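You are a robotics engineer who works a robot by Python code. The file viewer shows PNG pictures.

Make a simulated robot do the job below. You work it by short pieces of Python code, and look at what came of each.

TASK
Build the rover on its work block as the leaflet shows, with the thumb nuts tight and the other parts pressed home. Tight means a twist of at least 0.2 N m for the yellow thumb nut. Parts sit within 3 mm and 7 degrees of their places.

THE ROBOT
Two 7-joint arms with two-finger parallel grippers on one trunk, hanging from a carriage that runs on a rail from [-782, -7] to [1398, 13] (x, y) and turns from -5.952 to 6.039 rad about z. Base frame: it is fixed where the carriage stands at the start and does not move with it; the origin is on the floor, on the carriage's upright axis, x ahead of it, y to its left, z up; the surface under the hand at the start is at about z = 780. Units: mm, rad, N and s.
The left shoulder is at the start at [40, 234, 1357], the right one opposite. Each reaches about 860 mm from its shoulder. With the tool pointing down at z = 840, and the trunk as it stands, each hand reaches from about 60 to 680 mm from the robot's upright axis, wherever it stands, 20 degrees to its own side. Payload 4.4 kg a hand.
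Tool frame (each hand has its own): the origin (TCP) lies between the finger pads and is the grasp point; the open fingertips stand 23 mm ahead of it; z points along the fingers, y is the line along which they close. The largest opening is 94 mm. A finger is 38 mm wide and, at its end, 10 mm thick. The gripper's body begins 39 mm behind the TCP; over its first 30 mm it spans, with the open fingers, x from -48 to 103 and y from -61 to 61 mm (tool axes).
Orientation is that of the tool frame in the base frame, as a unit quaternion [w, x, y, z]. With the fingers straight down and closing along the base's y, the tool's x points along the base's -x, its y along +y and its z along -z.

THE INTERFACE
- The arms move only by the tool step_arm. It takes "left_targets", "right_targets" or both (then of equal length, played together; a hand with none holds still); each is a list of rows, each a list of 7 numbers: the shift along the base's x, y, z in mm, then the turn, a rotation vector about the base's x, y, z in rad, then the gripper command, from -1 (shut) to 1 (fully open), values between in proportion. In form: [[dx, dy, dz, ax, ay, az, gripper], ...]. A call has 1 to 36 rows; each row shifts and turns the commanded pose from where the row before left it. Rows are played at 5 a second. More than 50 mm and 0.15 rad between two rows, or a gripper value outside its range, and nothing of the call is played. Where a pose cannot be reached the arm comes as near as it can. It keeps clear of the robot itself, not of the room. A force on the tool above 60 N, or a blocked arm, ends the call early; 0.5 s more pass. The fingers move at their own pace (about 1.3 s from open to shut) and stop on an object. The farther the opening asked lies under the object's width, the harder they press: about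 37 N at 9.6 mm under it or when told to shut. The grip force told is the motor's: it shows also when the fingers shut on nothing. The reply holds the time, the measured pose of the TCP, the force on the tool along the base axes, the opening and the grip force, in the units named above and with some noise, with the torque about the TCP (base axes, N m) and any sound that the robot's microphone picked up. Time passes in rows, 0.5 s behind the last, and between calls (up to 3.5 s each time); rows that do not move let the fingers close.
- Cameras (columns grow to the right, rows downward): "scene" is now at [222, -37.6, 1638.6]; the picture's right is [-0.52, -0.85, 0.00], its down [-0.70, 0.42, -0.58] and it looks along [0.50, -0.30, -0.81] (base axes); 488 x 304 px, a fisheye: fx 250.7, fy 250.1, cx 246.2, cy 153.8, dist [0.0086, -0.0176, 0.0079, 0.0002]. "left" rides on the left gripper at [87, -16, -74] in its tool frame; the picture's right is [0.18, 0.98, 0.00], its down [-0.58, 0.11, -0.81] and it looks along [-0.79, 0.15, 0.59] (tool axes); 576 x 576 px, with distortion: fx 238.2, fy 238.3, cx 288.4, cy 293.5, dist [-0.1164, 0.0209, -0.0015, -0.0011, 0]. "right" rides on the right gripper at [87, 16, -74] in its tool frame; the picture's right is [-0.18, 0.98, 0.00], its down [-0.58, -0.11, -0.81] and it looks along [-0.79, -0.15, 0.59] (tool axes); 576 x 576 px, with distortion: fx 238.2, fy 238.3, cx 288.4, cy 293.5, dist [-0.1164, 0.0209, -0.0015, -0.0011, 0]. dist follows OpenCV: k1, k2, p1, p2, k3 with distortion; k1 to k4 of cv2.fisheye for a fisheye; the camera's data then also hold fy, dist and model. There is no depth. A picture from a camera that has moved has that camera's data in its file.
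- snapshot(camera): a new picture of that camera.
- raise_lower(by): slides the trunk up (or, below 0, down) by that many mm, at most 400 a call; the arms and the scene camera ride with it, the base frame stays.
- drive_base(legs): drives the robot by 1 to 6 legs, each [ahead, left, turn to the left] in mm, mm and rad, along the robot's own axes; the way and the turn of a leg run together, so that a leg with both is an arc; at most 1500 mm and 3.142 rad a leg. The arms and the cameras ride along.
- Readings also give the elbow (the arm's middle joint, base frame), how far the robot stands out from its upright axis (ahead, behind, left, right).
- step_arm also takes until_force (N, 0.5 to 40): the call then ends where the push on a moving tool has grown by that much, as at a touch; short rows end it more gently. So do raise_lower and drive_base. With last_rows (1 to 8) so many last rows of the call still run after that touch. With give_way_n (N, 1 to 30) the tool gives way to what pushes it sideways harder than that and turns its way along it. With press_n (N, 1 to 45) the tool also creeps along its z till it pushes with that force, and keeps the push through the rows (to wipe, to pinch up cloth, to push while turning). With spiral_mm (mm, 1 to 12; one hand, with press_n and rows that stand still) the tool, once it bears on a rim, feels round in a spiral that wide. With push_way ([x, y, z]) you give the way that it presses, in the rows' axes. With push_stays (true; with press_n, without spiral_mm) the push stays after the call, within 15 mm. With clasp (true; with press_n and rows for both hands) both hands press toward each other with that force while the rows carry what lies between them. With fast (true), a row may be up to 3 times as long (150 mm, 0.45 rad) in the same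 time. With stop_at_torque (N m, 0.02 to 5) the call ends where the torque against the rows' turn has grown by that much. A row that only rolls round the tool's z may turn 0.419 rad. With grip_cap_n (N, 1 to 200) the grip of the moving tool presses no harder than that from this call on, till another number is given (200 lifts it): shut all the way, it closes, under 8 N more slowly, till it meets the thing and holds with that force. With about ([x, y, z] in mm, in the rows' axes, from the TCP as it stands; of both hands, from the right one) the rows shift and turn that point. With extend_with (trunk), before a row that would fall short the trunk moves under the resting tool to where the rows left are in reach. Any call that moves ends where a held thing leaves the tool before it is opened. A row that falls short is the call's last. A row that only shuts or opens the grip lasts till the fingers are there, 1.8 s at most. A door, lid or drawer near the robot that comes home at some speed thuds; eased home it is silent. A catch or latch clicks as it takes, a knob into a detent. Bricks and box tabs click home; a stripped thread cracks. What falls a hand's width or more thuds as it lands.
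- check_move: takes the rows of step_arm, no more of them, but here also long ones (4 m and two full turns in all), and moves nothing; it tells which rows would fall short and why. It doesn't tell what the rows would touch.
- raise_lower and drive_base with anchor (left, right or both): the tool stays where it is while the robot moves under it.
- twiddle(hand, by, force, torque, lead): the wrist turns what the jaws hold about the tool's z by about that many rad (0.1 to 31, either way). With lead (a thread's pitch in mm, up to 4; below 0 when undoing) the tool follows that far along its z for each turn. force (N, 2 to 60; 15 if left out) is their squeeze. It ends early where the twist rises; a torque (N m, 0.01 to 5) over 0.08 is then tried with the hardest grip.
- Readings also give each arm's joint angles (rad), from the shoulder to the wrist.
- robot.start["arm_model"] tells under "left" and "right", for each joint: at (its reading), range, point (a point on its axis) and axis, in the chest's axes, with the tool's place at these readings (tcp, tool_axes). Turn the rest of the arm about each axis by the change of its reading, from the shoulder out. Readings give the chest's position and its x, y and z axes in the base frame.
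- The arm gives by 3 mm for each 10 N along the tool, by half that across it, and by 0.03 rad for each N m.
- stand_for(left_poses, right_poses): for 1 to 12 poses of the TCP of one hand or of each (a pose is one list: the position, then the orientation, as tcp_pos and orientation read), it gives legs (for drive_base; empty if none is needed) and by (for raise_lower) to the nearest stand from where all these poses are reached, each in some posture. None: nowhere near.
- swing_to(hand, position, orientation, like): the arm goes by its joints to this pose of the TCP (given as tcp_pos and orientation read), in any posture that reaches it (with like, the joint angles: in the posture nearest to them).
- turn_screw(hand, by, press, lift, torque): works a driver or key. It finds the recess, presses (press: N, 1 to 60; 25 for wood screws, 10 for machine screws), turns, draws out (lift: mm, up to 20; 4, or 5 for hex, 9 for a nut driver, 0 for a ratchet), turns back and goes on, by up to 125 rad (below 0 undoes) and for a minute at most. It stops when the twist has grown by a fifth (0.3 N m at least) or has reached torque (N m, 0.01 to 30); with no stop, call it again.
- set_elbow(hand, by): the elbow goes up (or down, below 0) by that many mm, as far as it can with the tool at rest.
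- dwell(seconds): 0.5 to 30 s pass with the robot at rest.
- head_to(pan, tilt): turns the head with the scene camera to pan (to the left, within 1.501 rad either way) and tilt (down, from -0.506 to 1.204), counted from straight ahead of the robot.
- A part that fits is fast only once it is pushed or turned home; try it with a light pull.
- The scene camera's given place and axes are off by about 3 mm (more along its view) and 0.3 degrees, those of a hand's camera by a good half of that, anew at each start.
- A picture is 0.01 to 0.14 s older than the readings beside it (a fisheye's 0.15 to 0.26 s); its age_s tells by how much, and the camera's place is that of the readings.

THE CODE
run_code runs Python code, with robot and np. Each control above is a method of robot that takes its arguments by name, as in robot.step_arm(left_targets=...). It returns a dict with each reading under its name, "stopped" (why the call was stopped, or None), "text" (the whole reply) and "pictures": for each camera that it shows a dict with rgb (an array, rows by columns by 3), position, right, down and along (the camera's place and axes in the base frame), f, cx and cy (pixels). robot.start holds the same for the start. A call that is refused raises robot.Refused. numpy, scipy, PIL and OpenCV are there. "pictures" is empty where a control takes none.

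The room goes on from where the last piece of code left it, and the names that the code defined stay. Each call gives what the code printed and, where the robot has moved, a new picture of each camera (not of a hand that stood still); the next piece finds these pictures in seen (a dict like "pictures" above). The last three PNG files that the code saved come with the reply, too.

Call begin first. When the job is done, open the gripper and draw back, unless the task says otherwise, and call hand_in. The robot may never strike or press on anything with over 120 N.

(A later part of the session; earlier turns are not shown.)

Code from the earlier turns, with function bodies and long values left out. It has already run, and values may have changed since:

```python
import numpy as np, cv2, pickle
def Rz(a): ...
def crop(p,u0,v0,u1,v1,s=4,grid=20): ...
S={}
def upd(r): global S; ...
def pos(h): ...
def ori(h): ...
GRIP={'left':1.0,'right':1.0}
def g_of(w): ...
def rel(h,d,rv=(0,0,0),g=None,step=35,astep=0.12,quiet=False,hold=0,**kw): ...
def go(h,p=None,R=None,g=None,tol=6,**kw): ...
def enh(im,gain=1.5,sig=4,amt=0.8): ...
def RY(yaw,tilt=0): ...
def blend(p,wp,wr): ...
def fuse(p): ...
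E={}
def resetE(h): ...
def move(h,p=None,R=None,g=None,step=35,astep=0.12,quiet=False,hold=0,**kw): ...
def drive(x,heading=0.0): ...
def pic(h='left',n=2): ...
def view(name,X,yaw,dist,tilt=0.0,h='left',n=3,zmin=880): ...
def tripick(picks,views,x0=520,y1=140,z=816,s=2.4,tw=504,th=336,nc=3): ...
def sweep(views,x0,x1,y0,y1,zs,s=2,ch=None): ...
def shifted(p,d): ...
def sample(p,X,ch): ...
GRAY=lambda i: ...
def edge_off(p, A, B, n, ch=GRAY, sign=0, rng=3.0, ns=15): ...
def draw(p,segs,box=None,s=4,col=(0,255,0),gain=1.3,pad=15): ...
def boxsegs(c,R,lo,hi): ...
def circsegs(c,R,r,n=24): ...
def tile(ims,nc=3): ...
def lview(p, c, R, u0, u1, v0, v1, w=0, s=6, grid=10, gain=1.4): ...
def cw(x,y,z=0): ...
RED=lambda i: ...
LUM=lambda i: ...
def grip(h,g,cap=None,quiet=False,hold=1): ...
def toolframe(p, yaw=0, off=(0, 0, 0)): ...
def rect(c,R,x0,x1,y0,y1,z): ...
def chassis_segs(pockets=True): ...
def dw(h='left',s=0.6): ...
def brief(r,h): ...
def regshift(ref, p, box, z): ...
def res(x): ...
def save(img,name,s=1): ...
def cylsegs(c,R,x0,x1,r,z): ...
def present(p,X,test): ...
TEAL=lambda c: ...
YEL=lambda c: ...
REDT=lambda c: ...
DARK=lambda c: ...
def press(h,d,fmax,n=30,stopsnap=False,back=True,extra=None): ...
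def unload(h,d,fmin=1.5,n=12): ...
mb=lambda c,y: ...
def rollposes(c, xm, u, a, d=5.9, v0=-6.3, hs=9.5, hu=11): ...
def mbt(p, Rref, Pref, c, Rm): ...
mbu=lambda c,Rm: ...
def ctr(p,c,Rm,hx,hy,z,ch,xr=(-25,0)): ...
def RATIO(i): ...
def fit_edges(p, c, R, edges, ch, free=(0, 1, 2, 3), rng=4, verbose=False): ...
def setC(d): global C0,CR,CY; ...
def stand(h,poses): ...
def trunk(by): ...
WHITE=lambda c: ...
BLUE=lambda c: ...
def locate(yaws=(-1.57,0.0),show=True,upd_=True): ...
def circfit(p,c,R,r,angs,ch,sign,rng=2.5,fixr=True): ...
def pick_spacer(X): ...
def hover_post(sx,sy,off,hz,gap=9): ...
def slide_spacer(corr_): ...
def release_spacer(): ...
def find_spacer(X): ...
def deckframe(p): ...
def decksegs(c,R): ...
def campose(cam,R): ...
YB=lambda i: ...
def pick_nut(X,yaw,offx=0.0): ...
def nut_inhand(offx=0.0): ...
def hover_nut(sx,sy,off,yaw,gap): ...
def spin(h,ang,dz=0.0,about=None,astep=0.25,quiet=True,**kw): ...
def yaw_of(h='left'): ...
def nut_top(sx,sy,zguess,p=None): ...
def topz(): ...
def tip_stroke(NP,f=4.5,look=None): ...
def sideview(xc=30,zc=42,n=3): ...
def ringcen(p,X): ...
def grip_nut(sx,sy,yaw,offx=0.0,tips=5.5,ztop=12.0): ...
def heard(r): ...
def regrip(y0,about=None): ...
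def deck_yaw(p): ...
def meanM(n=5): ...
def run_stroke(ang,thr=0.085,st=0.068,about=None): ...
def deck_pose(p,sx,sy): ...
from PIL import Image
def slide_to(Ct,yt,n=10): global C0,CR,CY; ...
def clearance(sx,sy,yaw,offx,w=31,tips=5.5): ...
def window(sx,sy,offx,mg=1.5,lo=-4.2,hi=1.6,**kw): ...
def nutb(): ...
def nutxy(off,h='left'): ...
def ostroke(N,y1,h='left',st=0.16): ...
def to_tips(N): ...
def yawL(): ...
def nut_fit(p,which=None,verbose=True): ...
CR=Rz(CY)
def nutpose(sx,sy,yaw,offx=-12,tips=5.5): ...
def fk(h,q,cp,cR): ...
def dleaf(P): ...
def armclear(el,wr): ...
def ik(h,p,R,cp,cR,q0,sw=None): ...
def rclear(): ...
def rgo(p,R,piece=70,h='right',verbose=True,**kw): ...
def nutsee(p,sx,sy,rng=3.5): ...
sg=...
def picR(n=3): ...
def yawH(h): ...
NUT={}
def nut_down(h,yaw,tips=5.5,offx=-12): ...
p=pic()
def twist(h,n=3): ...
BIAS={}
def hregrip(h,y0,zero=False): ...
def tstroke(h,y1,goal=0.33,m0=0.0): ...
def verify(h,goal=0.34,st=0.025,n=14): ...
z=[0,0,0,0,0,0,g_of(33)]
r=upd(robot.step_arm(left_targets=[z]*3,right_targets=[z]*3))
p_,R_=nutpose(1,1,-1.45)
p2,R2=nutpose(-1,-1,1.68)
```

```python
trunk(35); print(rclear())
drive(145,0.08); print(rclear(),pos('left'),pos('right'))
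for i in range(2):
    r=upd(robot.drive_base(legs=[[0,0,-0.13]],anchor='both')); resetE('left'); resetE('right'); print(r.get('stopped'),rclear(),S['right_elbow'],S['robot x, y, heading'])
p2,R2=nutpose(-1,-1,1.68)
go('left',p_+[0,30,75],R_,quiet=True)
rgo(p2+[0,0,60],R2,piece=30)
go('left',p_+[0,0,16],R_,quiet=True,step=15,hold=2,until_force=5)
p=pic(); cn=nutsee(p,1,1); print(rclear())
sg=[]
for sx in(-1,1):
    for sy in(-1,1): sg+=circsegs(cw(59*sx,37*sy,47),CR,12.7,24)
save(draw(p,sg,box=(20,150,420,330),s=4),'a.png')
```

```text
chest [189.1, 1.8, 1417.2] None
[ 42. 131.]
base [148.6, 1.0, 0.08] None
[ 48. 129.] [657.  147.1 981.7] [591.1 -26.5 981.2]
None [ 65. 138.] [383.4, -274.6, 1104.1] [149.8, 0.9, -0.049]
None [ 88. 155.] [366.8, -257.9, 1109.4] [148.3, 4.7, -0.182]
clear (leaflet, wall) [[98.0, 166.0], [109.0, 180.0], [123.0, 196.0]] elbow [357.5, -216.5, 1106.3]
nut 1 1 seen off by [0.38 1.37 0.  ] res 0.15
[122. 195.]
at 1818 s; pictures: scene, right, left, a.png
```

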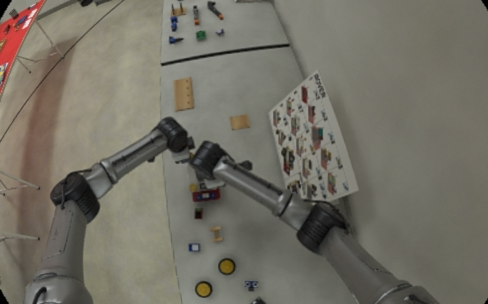

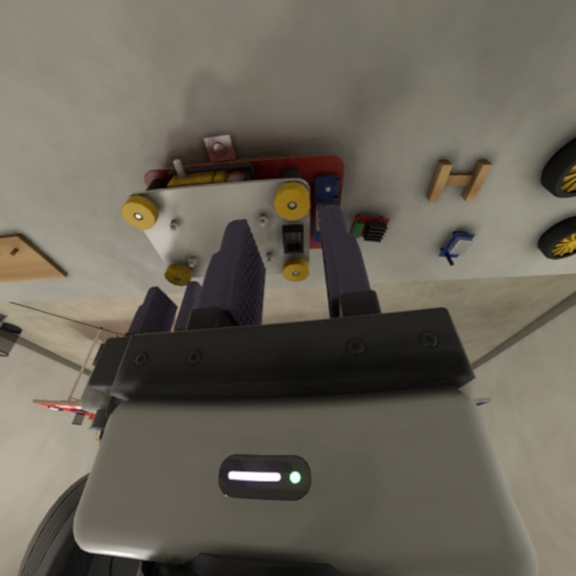

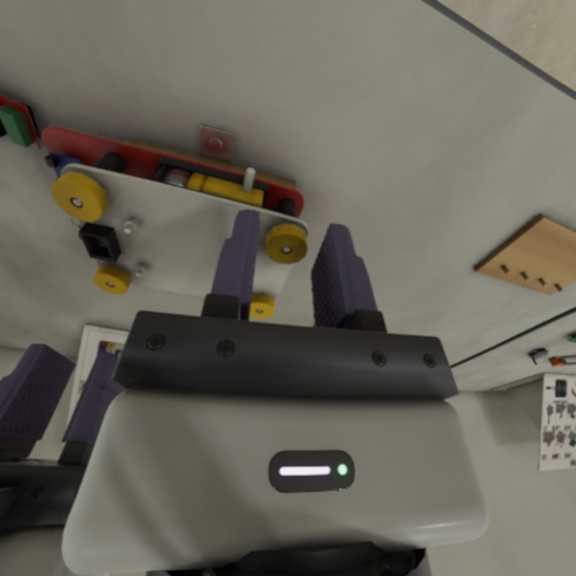

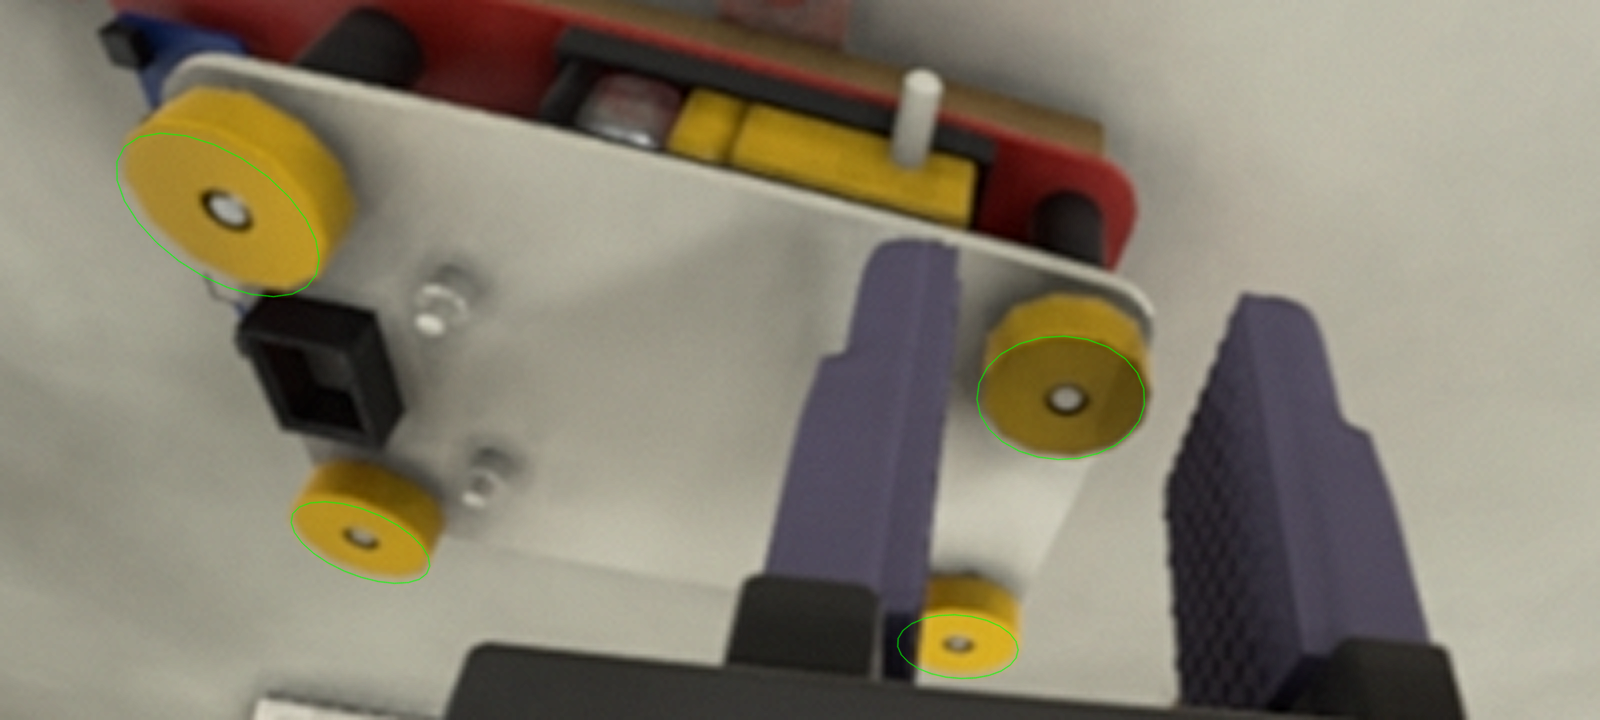

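```python
NUT['left']=cw(59,37)[:2]+[0.5,1.0]
nut_down('left',-1.45)
rgo(p2+[0,0,15],R2,piece=30,hold=2)
pr=picR(); cn=nutsee(pr,-1,-1,5.5); cn=cn-R2[:,0]*2.2-R2[:,1]*1.5; print(cn-cw(-59,-37,47))
assert np.linalg.norm(cn-cw(-59,-37,47))<3.5
NUT['right']=0.7*cn[:2]+0.3*cw(-59,-37)[:2]
nut_down('right',1.66)
print(twist('right',3),twist('left',3),rclear())
```

```text
t=1822 pos [697.8, 119.3, 872.8] F [-0.3, 0.5, 0.2] M [-0.06, -0.01, -0.03] w 23.7 gf 36.8
clear (leaflet, wall) [[123.0, 198.0], [130.0, 206.0]] elbow [355.1, -206.8, 1103.5]
nut -1 -1 seen off by [ 0.18 -1.89  0.  ] res 0.13
[1.43  0.458 0.   ]
t=1827 pos [582.2, 21.1, 873.0] F [-3.2, -0.8, 1.2] M [-0.01, 0.06, 0.0] w 23.3 gf 37.2
(0.005658187315050638, array([-3. , -0.8,  0.7])) (0.013871374109682227, array([ 1.3,  0.3, -0.1])) [135. 211.]
at 1829 s; pictures: scene, right, left
```

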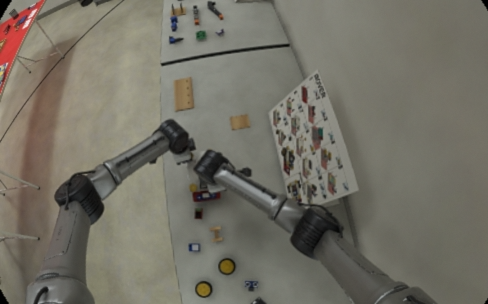

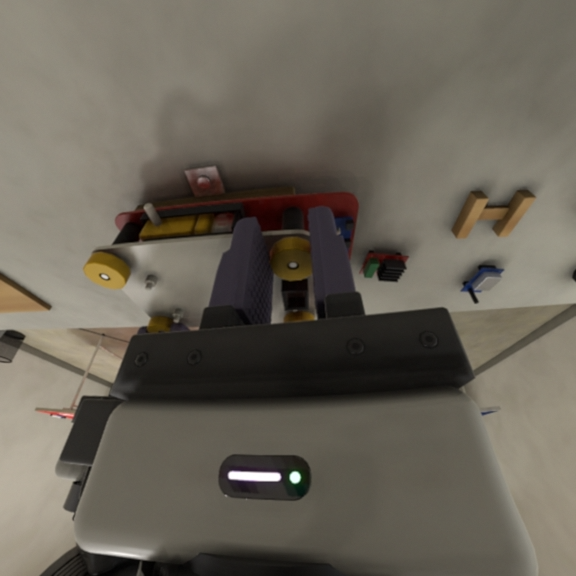

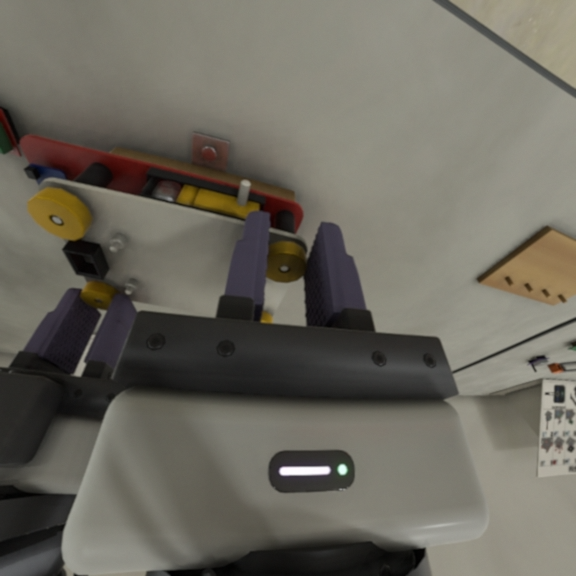

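```python
def tstroke(h,y1,goal=0.33,m0=0.0):
    o=[]; ms=[m0]; ot='left' if h=='right' else 'right'; done=False
    while yawH(h)-y1>0.03:
        mm=max(m0,np.mean(ms[-3:]))
        st=min(0.1 if mm<0.13 else 0.06,yawH(h)-y1)
        r=spin(h,-st,dz=-st/6.283,about=NUT[h],astep=0.05)
        if heard(r): print(heard(r))
        m,F=twist(h,1)
        if m>0.26: m,F=twist(h,5)
        m-=BIAS.get(h,0); ms.append(m); o.append('%.2f'%m)
        if m>=goal: done=True
        if done or np.abs(F).max()>10 or r.get('stopped'): break
    print(h,' '.join(o),'yaw %.2f'%yawH(h),'F',F,'other',S[ot+'_wrist_force'],S[ot+'_moment'],'w',S[h+'_width'],rclear()); return done,float(np.mean(ms[-3:]))
m=0.0
for k in range(3):
    done,m=tstroke('left',-3.3,m0=m)
    if done or yawH('left')>-3.2: break
    hregrip('left',-1.45)
```

```text
left 0.01 0.02 0.05 0.03 0.02 0.05 0.01 0.05 0.08 0.09 0.05 0.07 0.12 0.07 0.15 0.15 0.07 0.14 0.16 yaw -3.30 F [ 0.1 -0.3  0.7] other [-2.1, 0.9, 0.4] [0.03, 0.09, 0.07] w 22.9 [133. 210.]
left 0.18 0.11 0.07 0.02 0.23 0.15 0.19 0.18 0.16 0.20 0.19 0.15 0.22 0.15 0.18 0.22 0.20 0.22 0.20 0.21 0.25 0.16 0.22 0.17 0.18 0.15 0.20 0.21 yaw -3.29 F [4.4 0.4 0.1] other [-4.8, -0.3, 1.1] [-0.04, 0.04, 0.06] w 23.5 [133. 211.]
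left 0.13 0.05 0.10 0.22 0.21 0.18 0.22 0.19 0.19 0.21 0.23 0.21 0.23 0.23 0.26 0.28 0.26 0.27 0.25 0.26 0.25 0.25 0.24 0.21 0.22 0.23 0.24 0.24 0.20 0.18 0.11 yaw -3.30 F [ 0.6 -1.3  0.1] other [-1.2, 0.3, 0.5] [0.04, 0.07, 0.0] w 24.0 [134. 208.]
at 1975 s; pictures: scene
```

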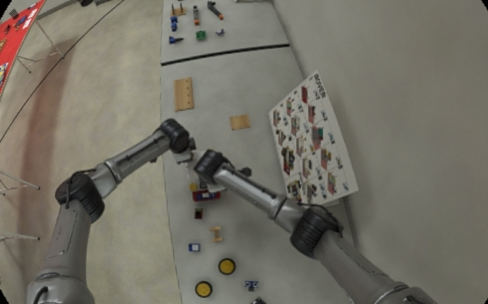

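```python
print(twist('left',6),twist('right',4),pos('left'),S['left_joint angles'],S['left joints allow a turn about the tool\'s z of'])
pa=pic(n=4); pr=picR()
save(tile([enh(crop(pa,235,205,345,315,s=7),1.6),enh(crop(pr,40,215,340,355,s=3),1.3)],2),'a.png')
Image.fromarray(pa['rgb'].astype(np.uint8)).resize((1000,1000),Image.LANCZOS).save('b.png')
```

```text
(0.011772214001682602, array([-2.1, -1.4,  0.6])) (0.021782656711817103, array([1.6, 1.4, 0.5])) [700.9 119.1 872.4] [0.791, 0.508, -1.36, 1.192, 0.995, -1.161, -0.545] [2.618, -4.363]
at 1979 s; pictures: scene, a.png, b.png
```

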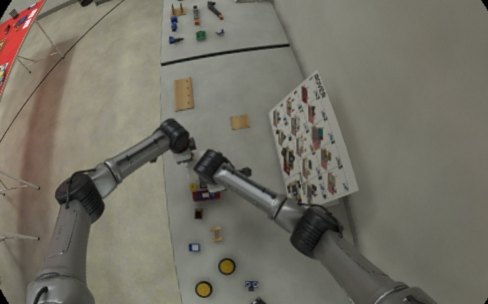

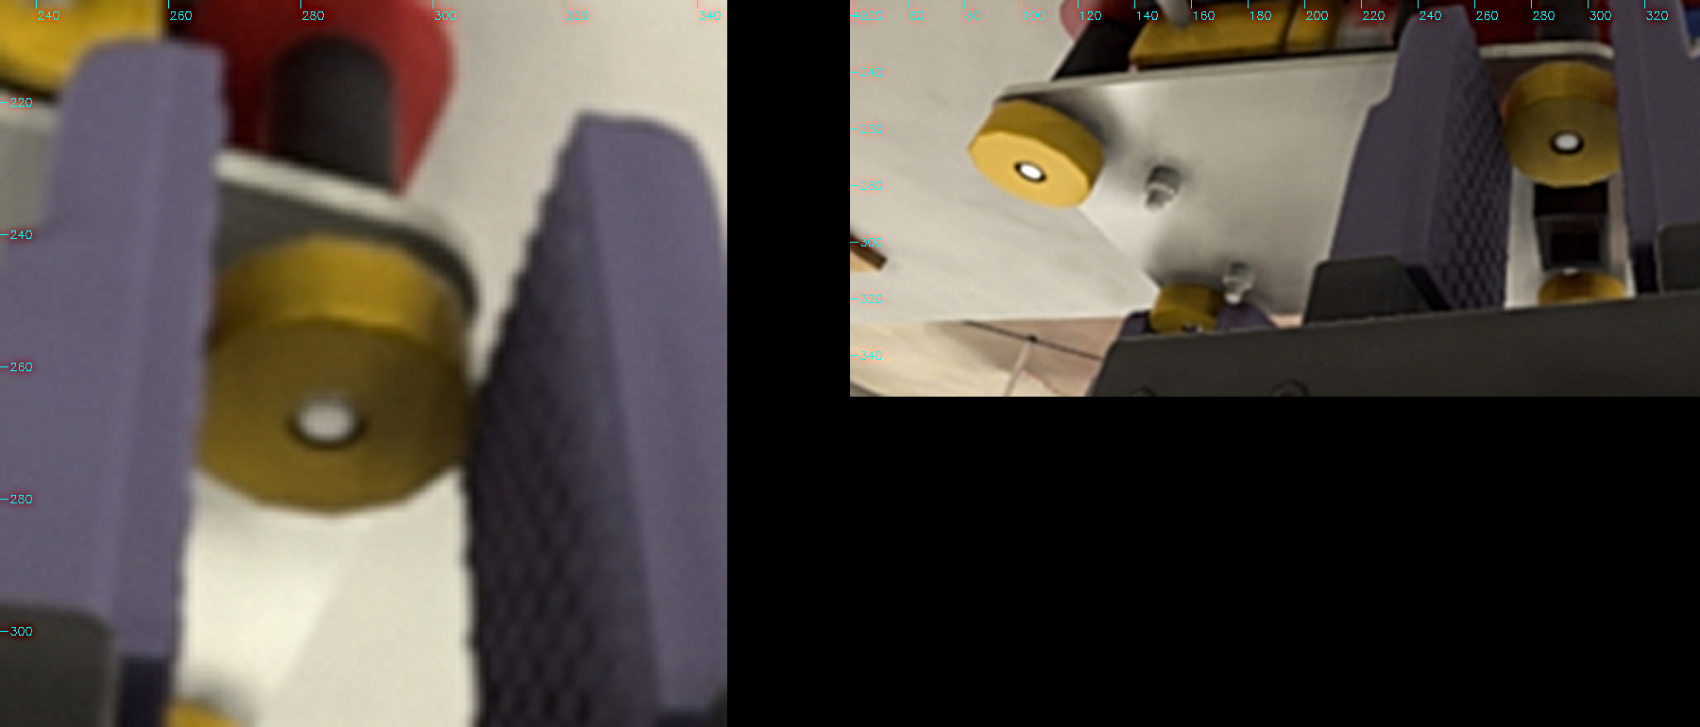

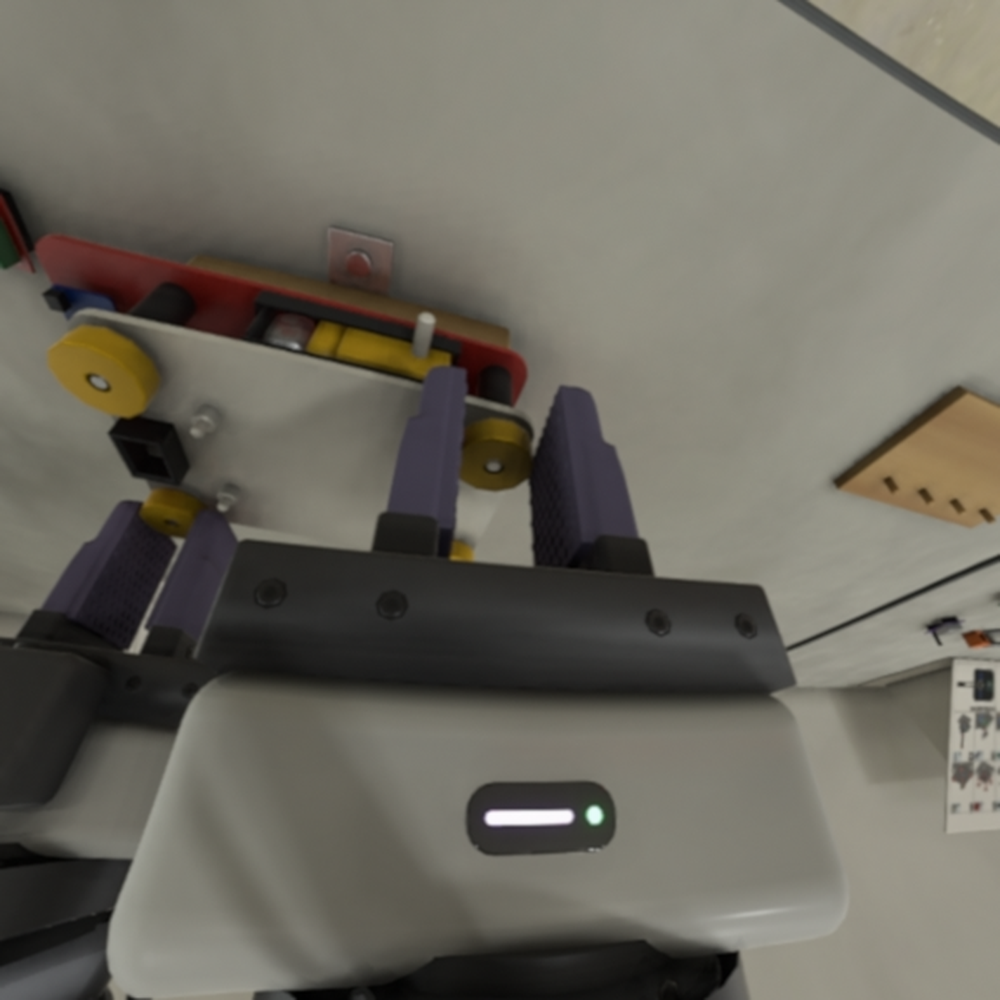

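```python
NUT['left']=nutxy([0,-12]); print(NUT['left']-cw(59,37)[:2])
ims=[];o=[]
for i in range(8):
    r=spin('left',-0.065,dz=-0.01,about=NUT['left'],astep=0.05)
    if heard(r): print(heard(r))
    m,F=twist('left',4); o.append('%.2f:%.2f F%s w%.1f'%(yawH('left'),m,F,S['left_width']))
    ims.append(enh(crop(pic(n=3),252,230,318,292,s=6,grid=200),1.7))
    if m>0.36: break
print('\n'.join(o)); save(tile(ims,4),'a.png')
```

```text
[2.401 0.403]
-1.51:0.25 F[ 0.2 -2.1 -0.2] w24.6
-1.58:0.23 F[ 0.2 -1.4  0.2] w24.6
-1.65:0.17 F[ 0.8 -0.7 -0.8] w24.5
-1.71:0.16 F[ 2.7  0.4 -0.1] w24.5
-1.78:-0.02 F[3.7 1.5 0.1] w23.9
-1.84:0.06 F[ 3.9  2.2 -0. ] w22.8
-1.91:0.19 F[ 4.7  1.6 -0.2] w23.0
-1.97:0.28 F[5.9 0.4 0.7] w23.0
at 1999 s; pictures: scene, left, a.png
```

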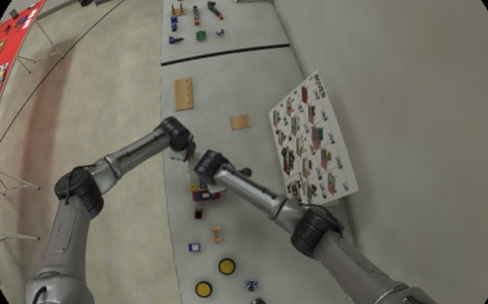

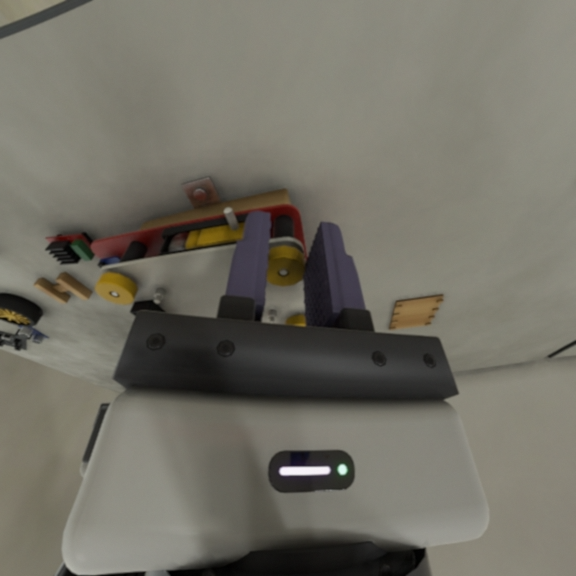

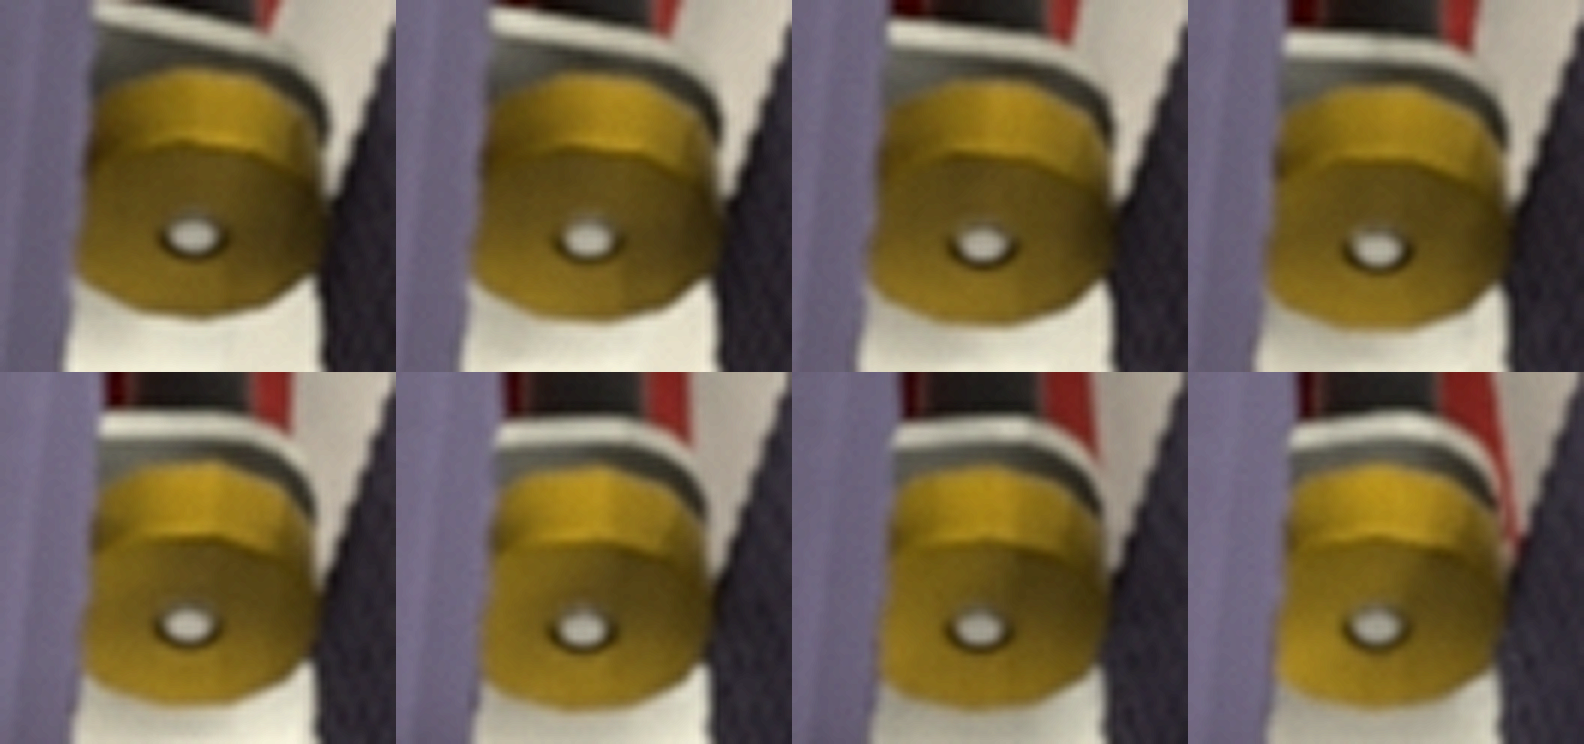

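```python
def fine(h,y1,goal=0.36,st=0.05,pics=True):
    ims=[];o=[]; done=False
    while yawH(h)-y1>0.02:
        r=spin(h,-st,dz=-st/6.283,about=NUT[h],astep=0.05)
        if heard(r): print(heard(r))
        m,F=twist(h,3); m-=BIAS.get(h,0); o.append('%.2f:%.2f(w%.1f)'%(yawH(h),m,S[h+'_width']))
        if pics: ims.append(enh(crop(pic(n=2),252,230,318,292,s=4,grid=200) if h=='left' else crop(picR(2),260,228,326,290,s=4,grid=200),1.7))
        if m>goal: done=True; break
        if np.abs(F).max()>10: break
    print(' '.join(o),F)
    if pics: save(tile(ims,6),'a.png')
    return done
rel('left',[0.8,0,0],quiet=True); NUT['left']=NUT['left']+[0.8,0]
fine('left',-3.3)
```

```text
-2.02:0.35(w23.0) -2.07:0.33(w22.7) -2.12:0.60(w22.7) [ 6.4 -1.   0.2]
at 2005 s; pictures: scene, left, a.png
```

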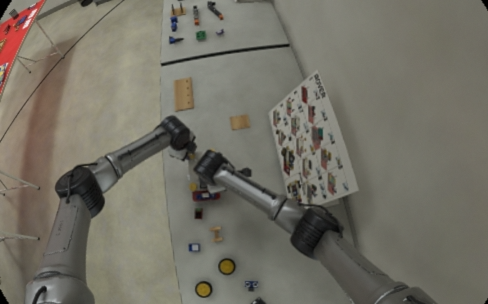

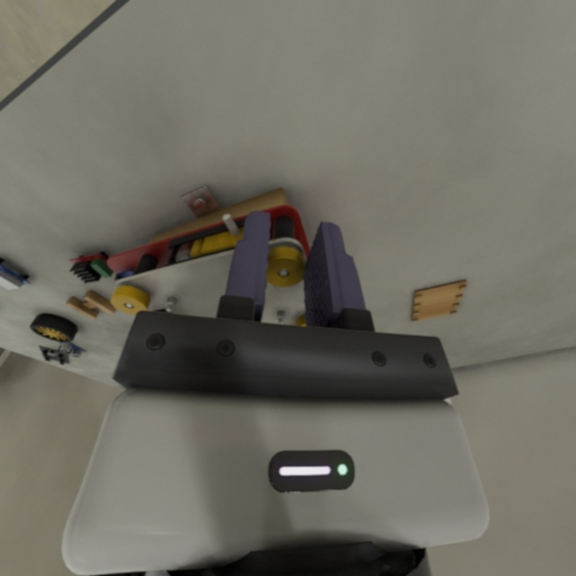

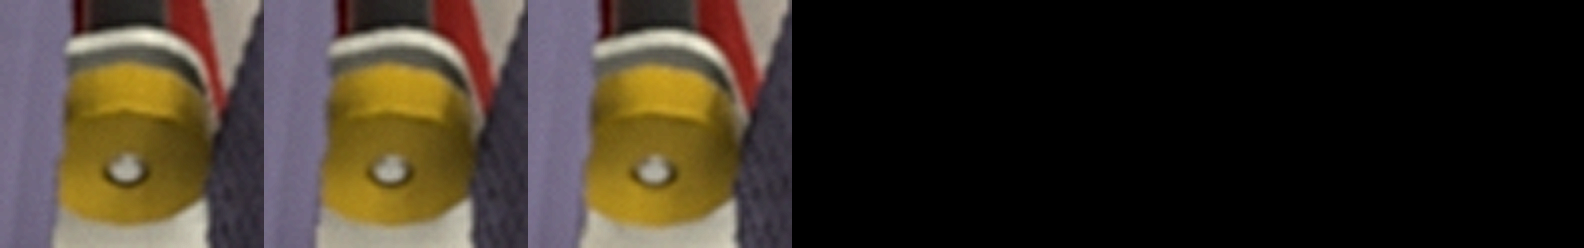

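```python
grip('left',g_of(31),quiet=True,hold=1); grip('left',-1,cap=200,hold=2,quiet=True); print(twist('left',3),twist('right',3))
m=0.0
for k in range(4):
    done,m=tstroke('right',0.82,m0=m,goal=0.36)
    if done or yawH('right')>0.9: break
    hregrip('right',1.66)
print(nutxy([0,-12],'right')-NUT['right'])
```

```text
(0.02417691158100957, array([ 2.7,  1.1, -0.1])) (0.03566925113601272, array([-2.9, -0.5,  0.5]))
right 0.07 0.05 0.03 0.01 -0.00 0.04 0.01 0.04 0.03 yaw 0.82 F [-3.7 -1.3  1.3] other [3.4, 1.1, 0.5] [0.13, 0.0, 0.22] w 23.1 [164. 238.]
right -0.00 -0.00 0.08 0.07 0.05 0.05 0.07 0.10 0.10 yaw 0.82 F [-3.9 -1.6  0.5] other [4.0, 1.5, -0.8] [0.09, -0.11, 0.11] w 23.2 [163. 238.]
right 0.06 0.09 0.08 0.13 0.09 0.10 0.14 0.13 0.13 yaw 0.82 F [-4.7 -0.9  1.3] other [3.9, 0.9, -0.1] [0.06, -0.06, 0.09] w 23.3 [163. 238.]
right 0.14 0.14 0.12 0.14 0.13 0.17 0.20 0.18 0.15 0.18 0.18 0.20 0.23 0.21 yaw 0.82 F [-5.9 -1.1 -0.1] other [5.0, 0.4, -0.3] [0.01, -0.05, 0.11] w 23.1 [163. 237.]
[-0.976 -0.614]
at 2065 s; pictures: scene
```

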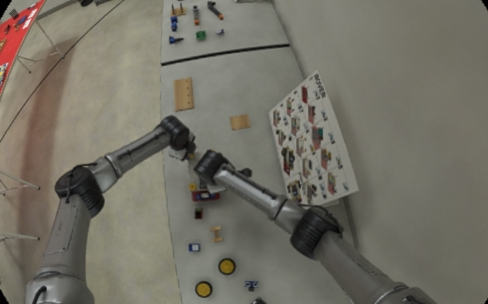

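```python
rel('right',[-0.8,0,0],quiet=True); NUT['right']=nutxy([0,-12],'right')
for k in range(3):
    if fine('right',0.85,pics=False): break
    hregrip('right',yawH('right')+0.79)
print(twist('left',3))
```

```text
1.61:0.11(w23.0) 1.56:0.16(w23.0) 1.51:0.18(w23.0) 1.46:0.15(w23.0) 1.41:0.17(w23.0) 1.36:0.17(w23.0) 1.31:0.19(w23.0) 1.26:0.17(w23.0) 1.21:0.21(w23.0) 1.16:0.23(w23.0) 1.11:0.19(w23.0) 1.06:0.20(w23.0) 1.01:0.22(w23.0) 0.96:0.25(w23.0) 0.91:0.20(w23.0) 0.86:0.24(w23.0) [-6.5  0.9  1. ]
1.60:0.22(w23.1) 1.55:0.27(w23.1) 1.50:0.23(w23.1) 1.45:0.25(w23.1) 1.40:0.24(w23.2) 1.35:0.27(w23.2) 1.30:0.27(w23.2) 1.25:0.30(w23.2) 1.20:0.29(w23.2) 1.15:0.31(w23.2) 1.10:0.32(w23.2) 1.05:0.33(w23.3) 1.00:0.31(w23.3) 0.95:0.35(w23.4) 0.90:0.30(w23.4) 0.85:0.39(w23.7) [-8.8 -0.4  2.7]
(0.26309375927026996, array([7.4, 0.5, 0.5]))
at 2126 s; pictures: scene, right
```

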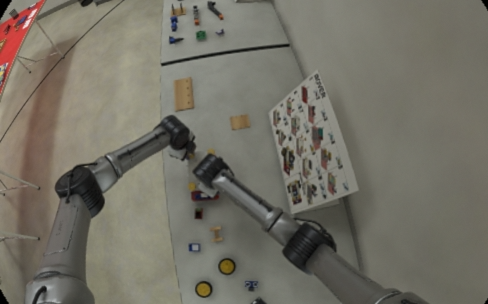

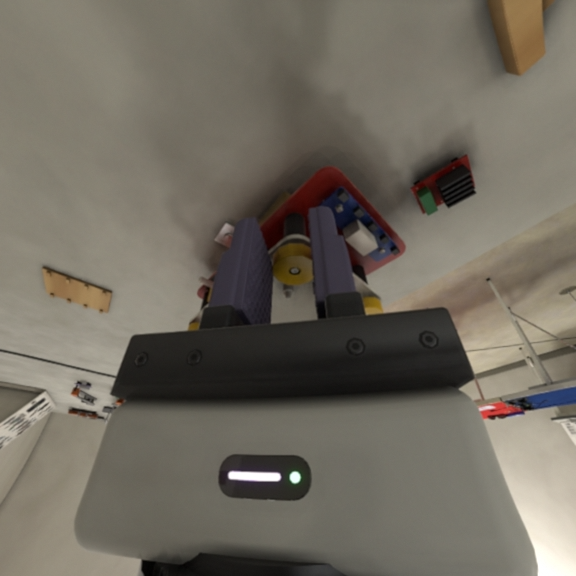

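```python
hregrip('right',yawH('right')+0.80)
rel('right',[-1.0,0,0],quiet=True,hold=2); NUT['right']=nutxy([0,-13],'right'); print(twist('right',3),twist('left',3))
fine('right',0.85,goal=0.5,st=0.04,pics=False)
```

```text
(0.04527058772490942, array([-2.6,  0.1,  0.5])) (0.22875016280728724, array([ 2.8, -0.2,  0.2]))
1.61:0.26(w23.6) 1.58:0.28(w23.8) 1.54:0.26(w23.9) 1.50:0.29(w24.0) 1.46:0.27(w23.8) 1.42:0.27(w23.9) 1.38:0.32(w23.9) 1.34:0.25(w24.4) 1.30:0.25(w24.4) 1.26:0.02(w24.1) 1.22:0.09(w23.6) 1.18:0.16(w23.1) 1.14:0.18(w22.9) 1.10:0.20(w23.0) [-11.1  -5.1   6.7]
at 2157 s; pictures: scene, right
```

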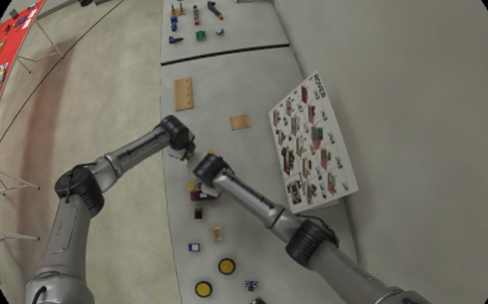

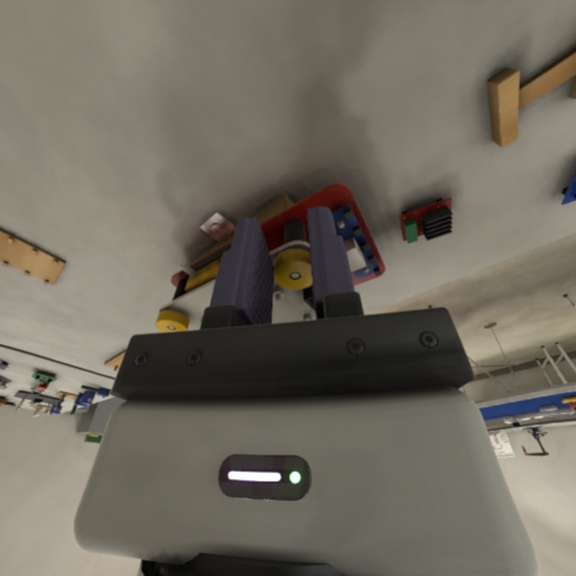

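```python
grip('right',g_of(32),quiet=True,hold=2); grip('left',g_of(31),quiet=True,hold=1); grip('left',-1,cap=200,hold=2,quiet=True)
resetE('right'); print(twist('left',3),twist('right',3),pos('right'),pos('left'))
pr=picR(); R2=ori('right'); cn=nutsee(pr,-1,-1,5.5); cn=cn-R2[:,0]*2.0-R2[:,1]*1.5; print('nut',cn,'in tool',R2.T@(cn-pos('right')))
p=pic(); cl=nutsee(p,1,1,5); print('left nut in tool',p['R'].T@(cl-p['tcp']))
save(tile([enh(crop(pr,240,205,350,315,s=7),1.5),enh(crop(p,235,205,345,315,s=7),1.5)],2),'a.png')
```

```text
(0.03376747224115745, array([0.4, 0.1, 0.1])) (-0.01289931628962096, array([-0.5,  0. ,  0.2])) [574.   22.1 872.5] [710.8 117.6 872.7]
nut -1 -1 seen off by [-1.95  7.54  0.  ] res 0.23
nut [581.455  41.809 856.295] in tool [-20.953   2.465  16.172]
nut 1 1 seen off by [ 3.19 -1.48  0.  ] res 0.11
left nut in tool [-14.855  -0.266  16.925]
at 2163 s; pictures: scene, right, a.png
```

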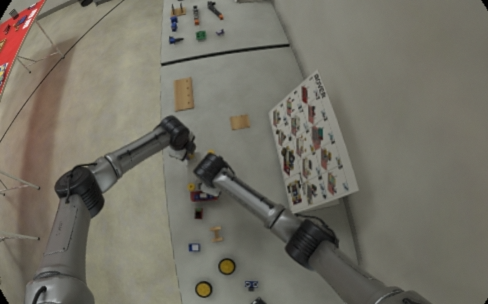

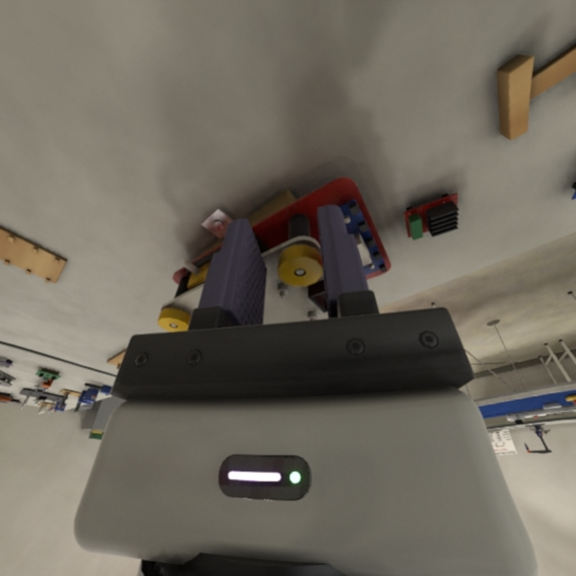

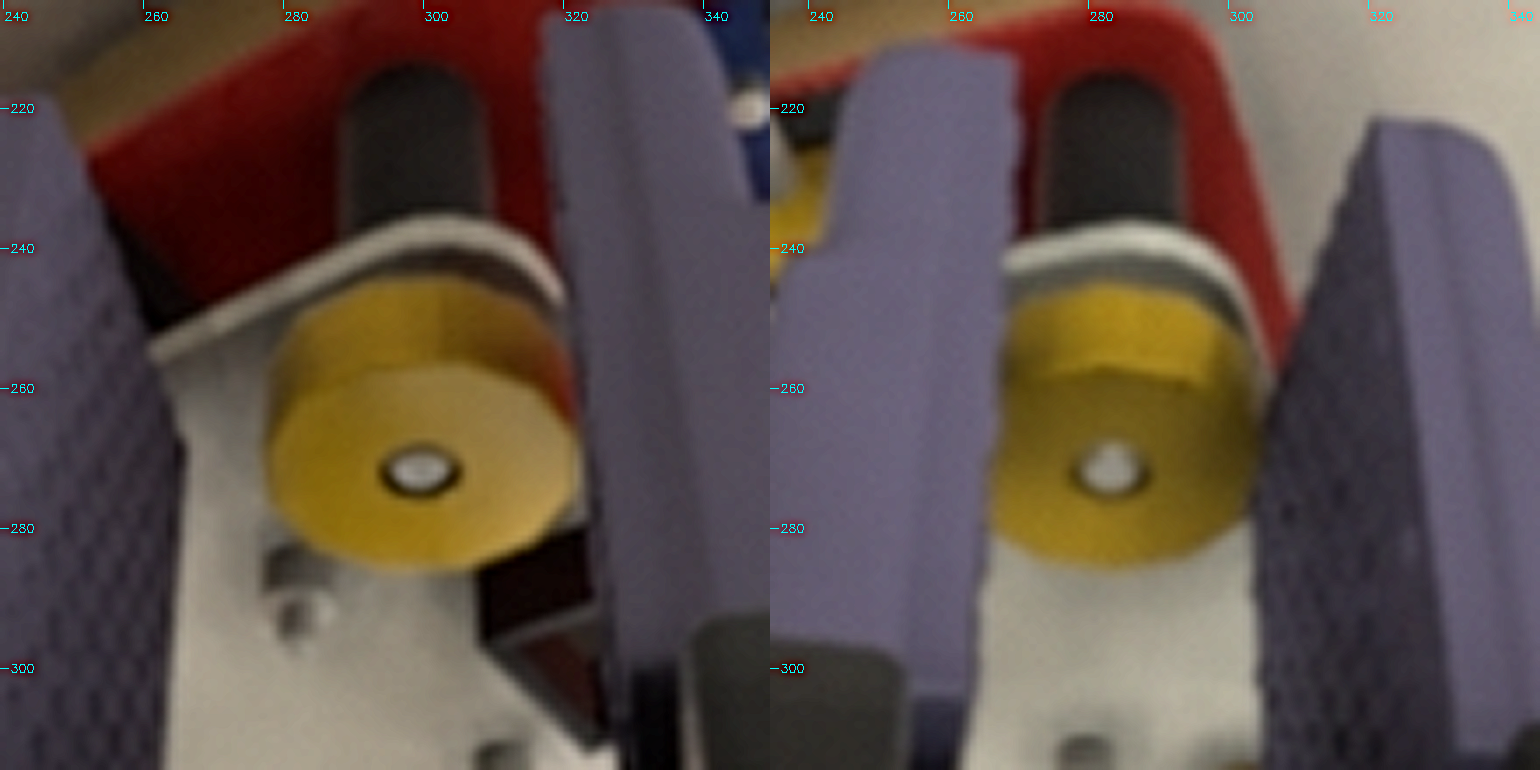

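```python
def pose_from(a,b,A,B):
    a=np.array(a[:2]);b=np.array(b[:2]);A=np.array(A,float);B=np.array(B,float)
    th=np.arctan2(*(b-a)[::-1])-np.arctan2(*(B-A)[::-1]); return (a+b)/2-Rz(th)[:2,:2]@((A+B)/2),th
c,th=pose_from(cn,cl,(-59,-37),(59,37)); print(c,th,np.linalg.norm((cl-cn)[:2]))
C0=np.r_[c,809.3]; CY=th; CR=Rz(CY); print(window(-1,-1,-10,lo=0,hi=3,w=32))
Rr=RY(1.12); T=np.r_[cw(-59,-37)[:2],872.6]+Rr[:,0]*10
go('right',T,Rr,step=2,quiet=True,until_force=4,hold=2)
pr=picR(); cn=nutsee(pr,-1,-1,5.5); cn=cn-Rr[:,0]*2.0-Rr[:,1]*1.5; print('in tool',Rr.T@(cn-pos('right')))
grip('right',-1,cap=200,hold=3); print(twist('left',3),twist('right',3))
```

```text
[642.142  73.364] -0.08063831281985073 136.80141491865461
[(np.float64(0.66), np.float64(1.62))]
nut -1 -1 seen off by [-3.32 -3.21  0.  ] res 0.15
in tool [-6.432 -0.729 16.2  ]
t=2167 pos [575.8, 33.2, 872.6] F [-0.8, -0.8, 0.3] M [0.02, 0.06, -0.01] w 24.4 gf 36.5
(0.042538212213897565, array([0.1, 0.5, 0.1])) (0.014866920026520678, array([-0.9,  0.2, -0.3]))
at 2169 s; pictures: scene, right
```

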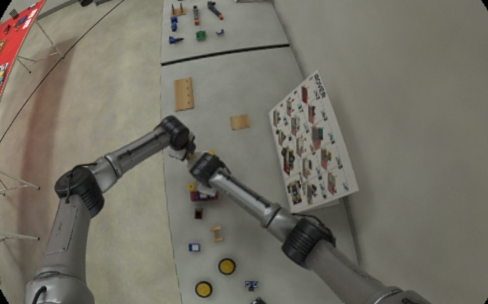

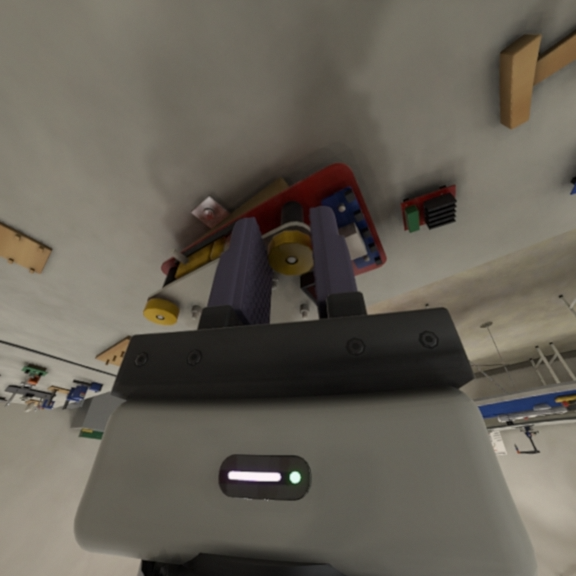

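```python
c,th=pose_from((578.9,39.5),cl,(-59,-37),(59,37)); C0=np.r_[c,809.3]; CY=th; CR=Rz(CY); print(C0,CY)
def carry(Ct,yt,n=8):
    global C0,CR,CY
    dy=yt-CY; Ct=np.r_[Ct[:2],C0[2]]; rows={}
    for h in('left','right'):
        p0=E[h][0]; l=CR.T@(p0-C0); q0=p0; rows[h]=[]
        for i in range(1,n+1):
            q=C0+(Ct-C0)*i/n+Rz(CY+dy*i/n)@l; rows[h].append([*map(float,q-q0),0,0,dy/n,GRIP[h]]); q0=q
        rows[h]+=[[0,0,0,0,0,0,GRIP[h]]]*2
    r=upd(robot.step_arm(left_targets=rows['left'],right_targets=rows['right'])); resetE('left'); resetE('right')
    C0=Ct; CY=yt; CR=Rz(CY); print(r.get('stopped'),r['left_wrist_force'],r['right_wrist_force'])
carry(np.array([642.0,70.6]),0.008)
NUT['left']=cw(59,37)[:2]; NUT['right']=cw(-59,-37)[:2]
grip('right',g_of(31),quiet=True,hold=1)
y=yawH('right')+0.26; Rr=RY(y); print(y,window(-1,-1,-11,lo=0,hi=3))
go('right',np.r_[NUT['right'],872.6]+Rr[:,0]*11,Rr,step=2,astep=0.06,quiet=True,hold=2)
grip('right',-1,cap=200,hold=3); print(twist('left',3),twist('right',3))
pr=picR(); save(enh(crop(pr,240,205,350,315,s=7),1.5),'a.png')
```

```text
[640.865  72.209 809.3  ] -0.07442919040661405
None [3.2, 0.3, -0.2] [-3.9, 0.0, 1.5]
1.4581886130008692 [(np.float64(0.72), np.float64(1.76))]
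t=2175 pos [582.1, 22.2, 871.5] F [-5.6, 1.1, 2.0] M [0.07, 0.11, 0.07] w 24.5 gf 36.5
(0.3814188670801321, array([4. , 0. , 0.1])) (0.010577389920350387, array([-6. ,  0.7,  1.8]))
at 2177 s; pictures: scene, right, left, a.png
```

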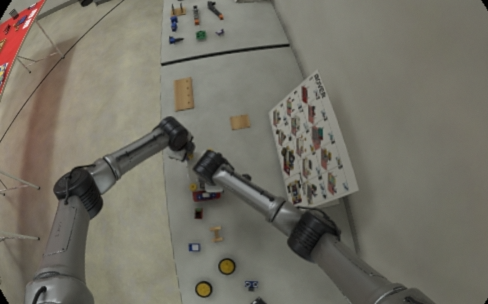

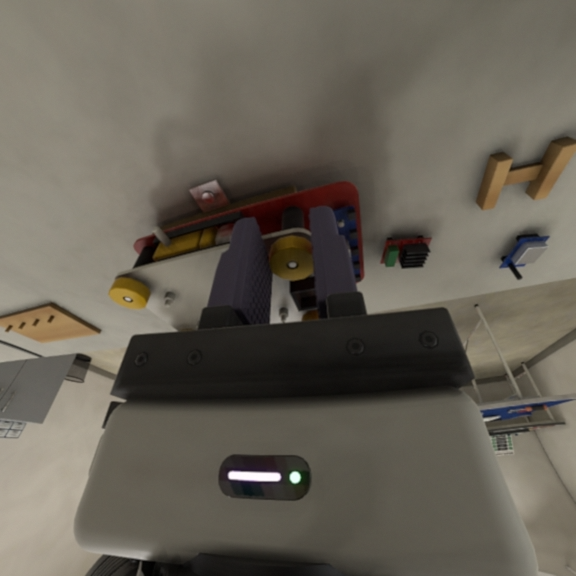

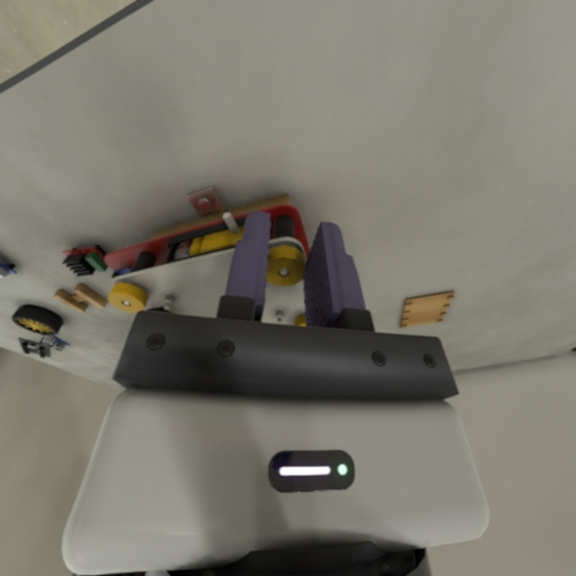

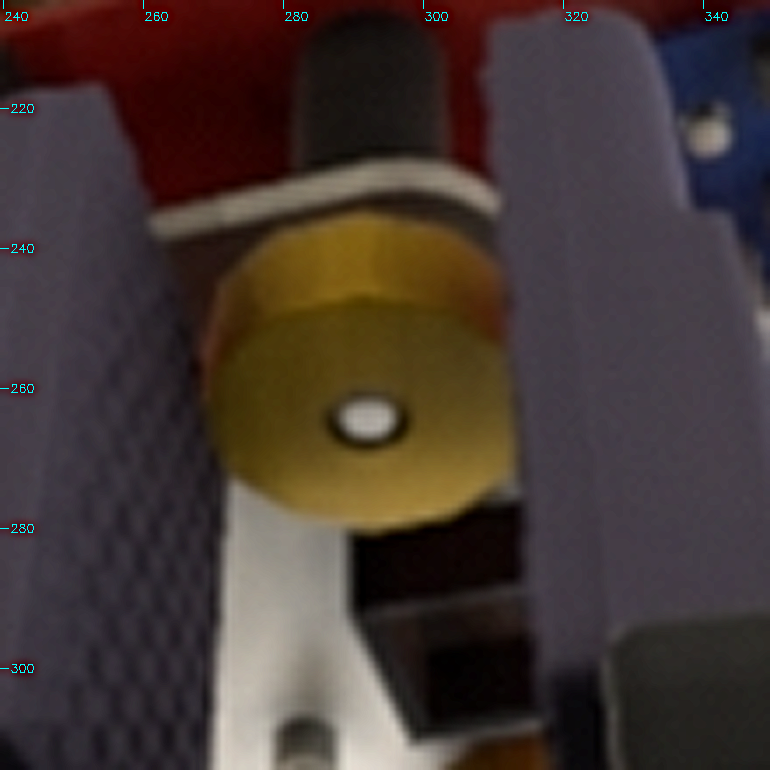

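```python
def fine2(h,y1,goal=0.5,st=0.04):
    o=[]; done=False; ot='left' if h=='right' else 'right'
    u=NUT[h]-NUT[ot]; u=np.r_[u/np.linalg.norm(u),0]; m,F=twist(h,2)
    while yawH(h)-y1>0.02:
        d=u*0.2*(F@u)+[0,0,0.15*F[2]]
        if np.linalg.norm(d)>0.25: rel(h,d,quiet=True); NUT[h]=NUT[h]+d[:2]
        r=spin(h,-st,dz=-st/6.283,about=NUT[h],astep=0.05)
        if heard(r): print(heard(r))
        m,F=twist(h,3); m-=BIAS.get(h,0); o.append('%.2f:%.2f(w%.1f)'%(yawH(h),m,S[h+'_width']))
        if m>goal: done=True; break
        if np.abs(F).max()>10: break
    print(' '.join(o),F,twist(ot,2)); return done
grip('left',g_of(31),quiet=True,hold=1); grip('left',-1,cap=200,hold=2,quiet=True); print(twist('left',3),twist('right',3))
fine2('right',0.86)
pr=picR(); save(enh(crop(pr,240,205,350,315,s=7),1.5),'a.png')
```

```text
(0.16485673853255892, array([ 3.6, -0.4, -0.4])) (0.1564997396394033, array([-3.1,  0.6,  0.9]))
1.42:0.24(w24.5) 1.38:0.24(w24.6) 1.34:0.24(w24.6) 1.30:0.23(w24.6) 1.27:0.23(w24.7) 1.23:0.21(w24.7) 1.19:0.24(w24.7) 1.15:0.23(w24.7) 1.11:0.19(w24.6) 1.07:0.20(w24.6) 1.03:0.17(w24.6) 0.99:0.12(w24.2) 0.95:-0.06(w23.7) 0.91:0.02(w23.5) 0.86:0.12(w23.4) [-3.1  1.8  0.2] (0.298545901775432, array([ 3. , -1. ,  0.5]))
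at 2212 s; pictures: scene, right, a.png
```

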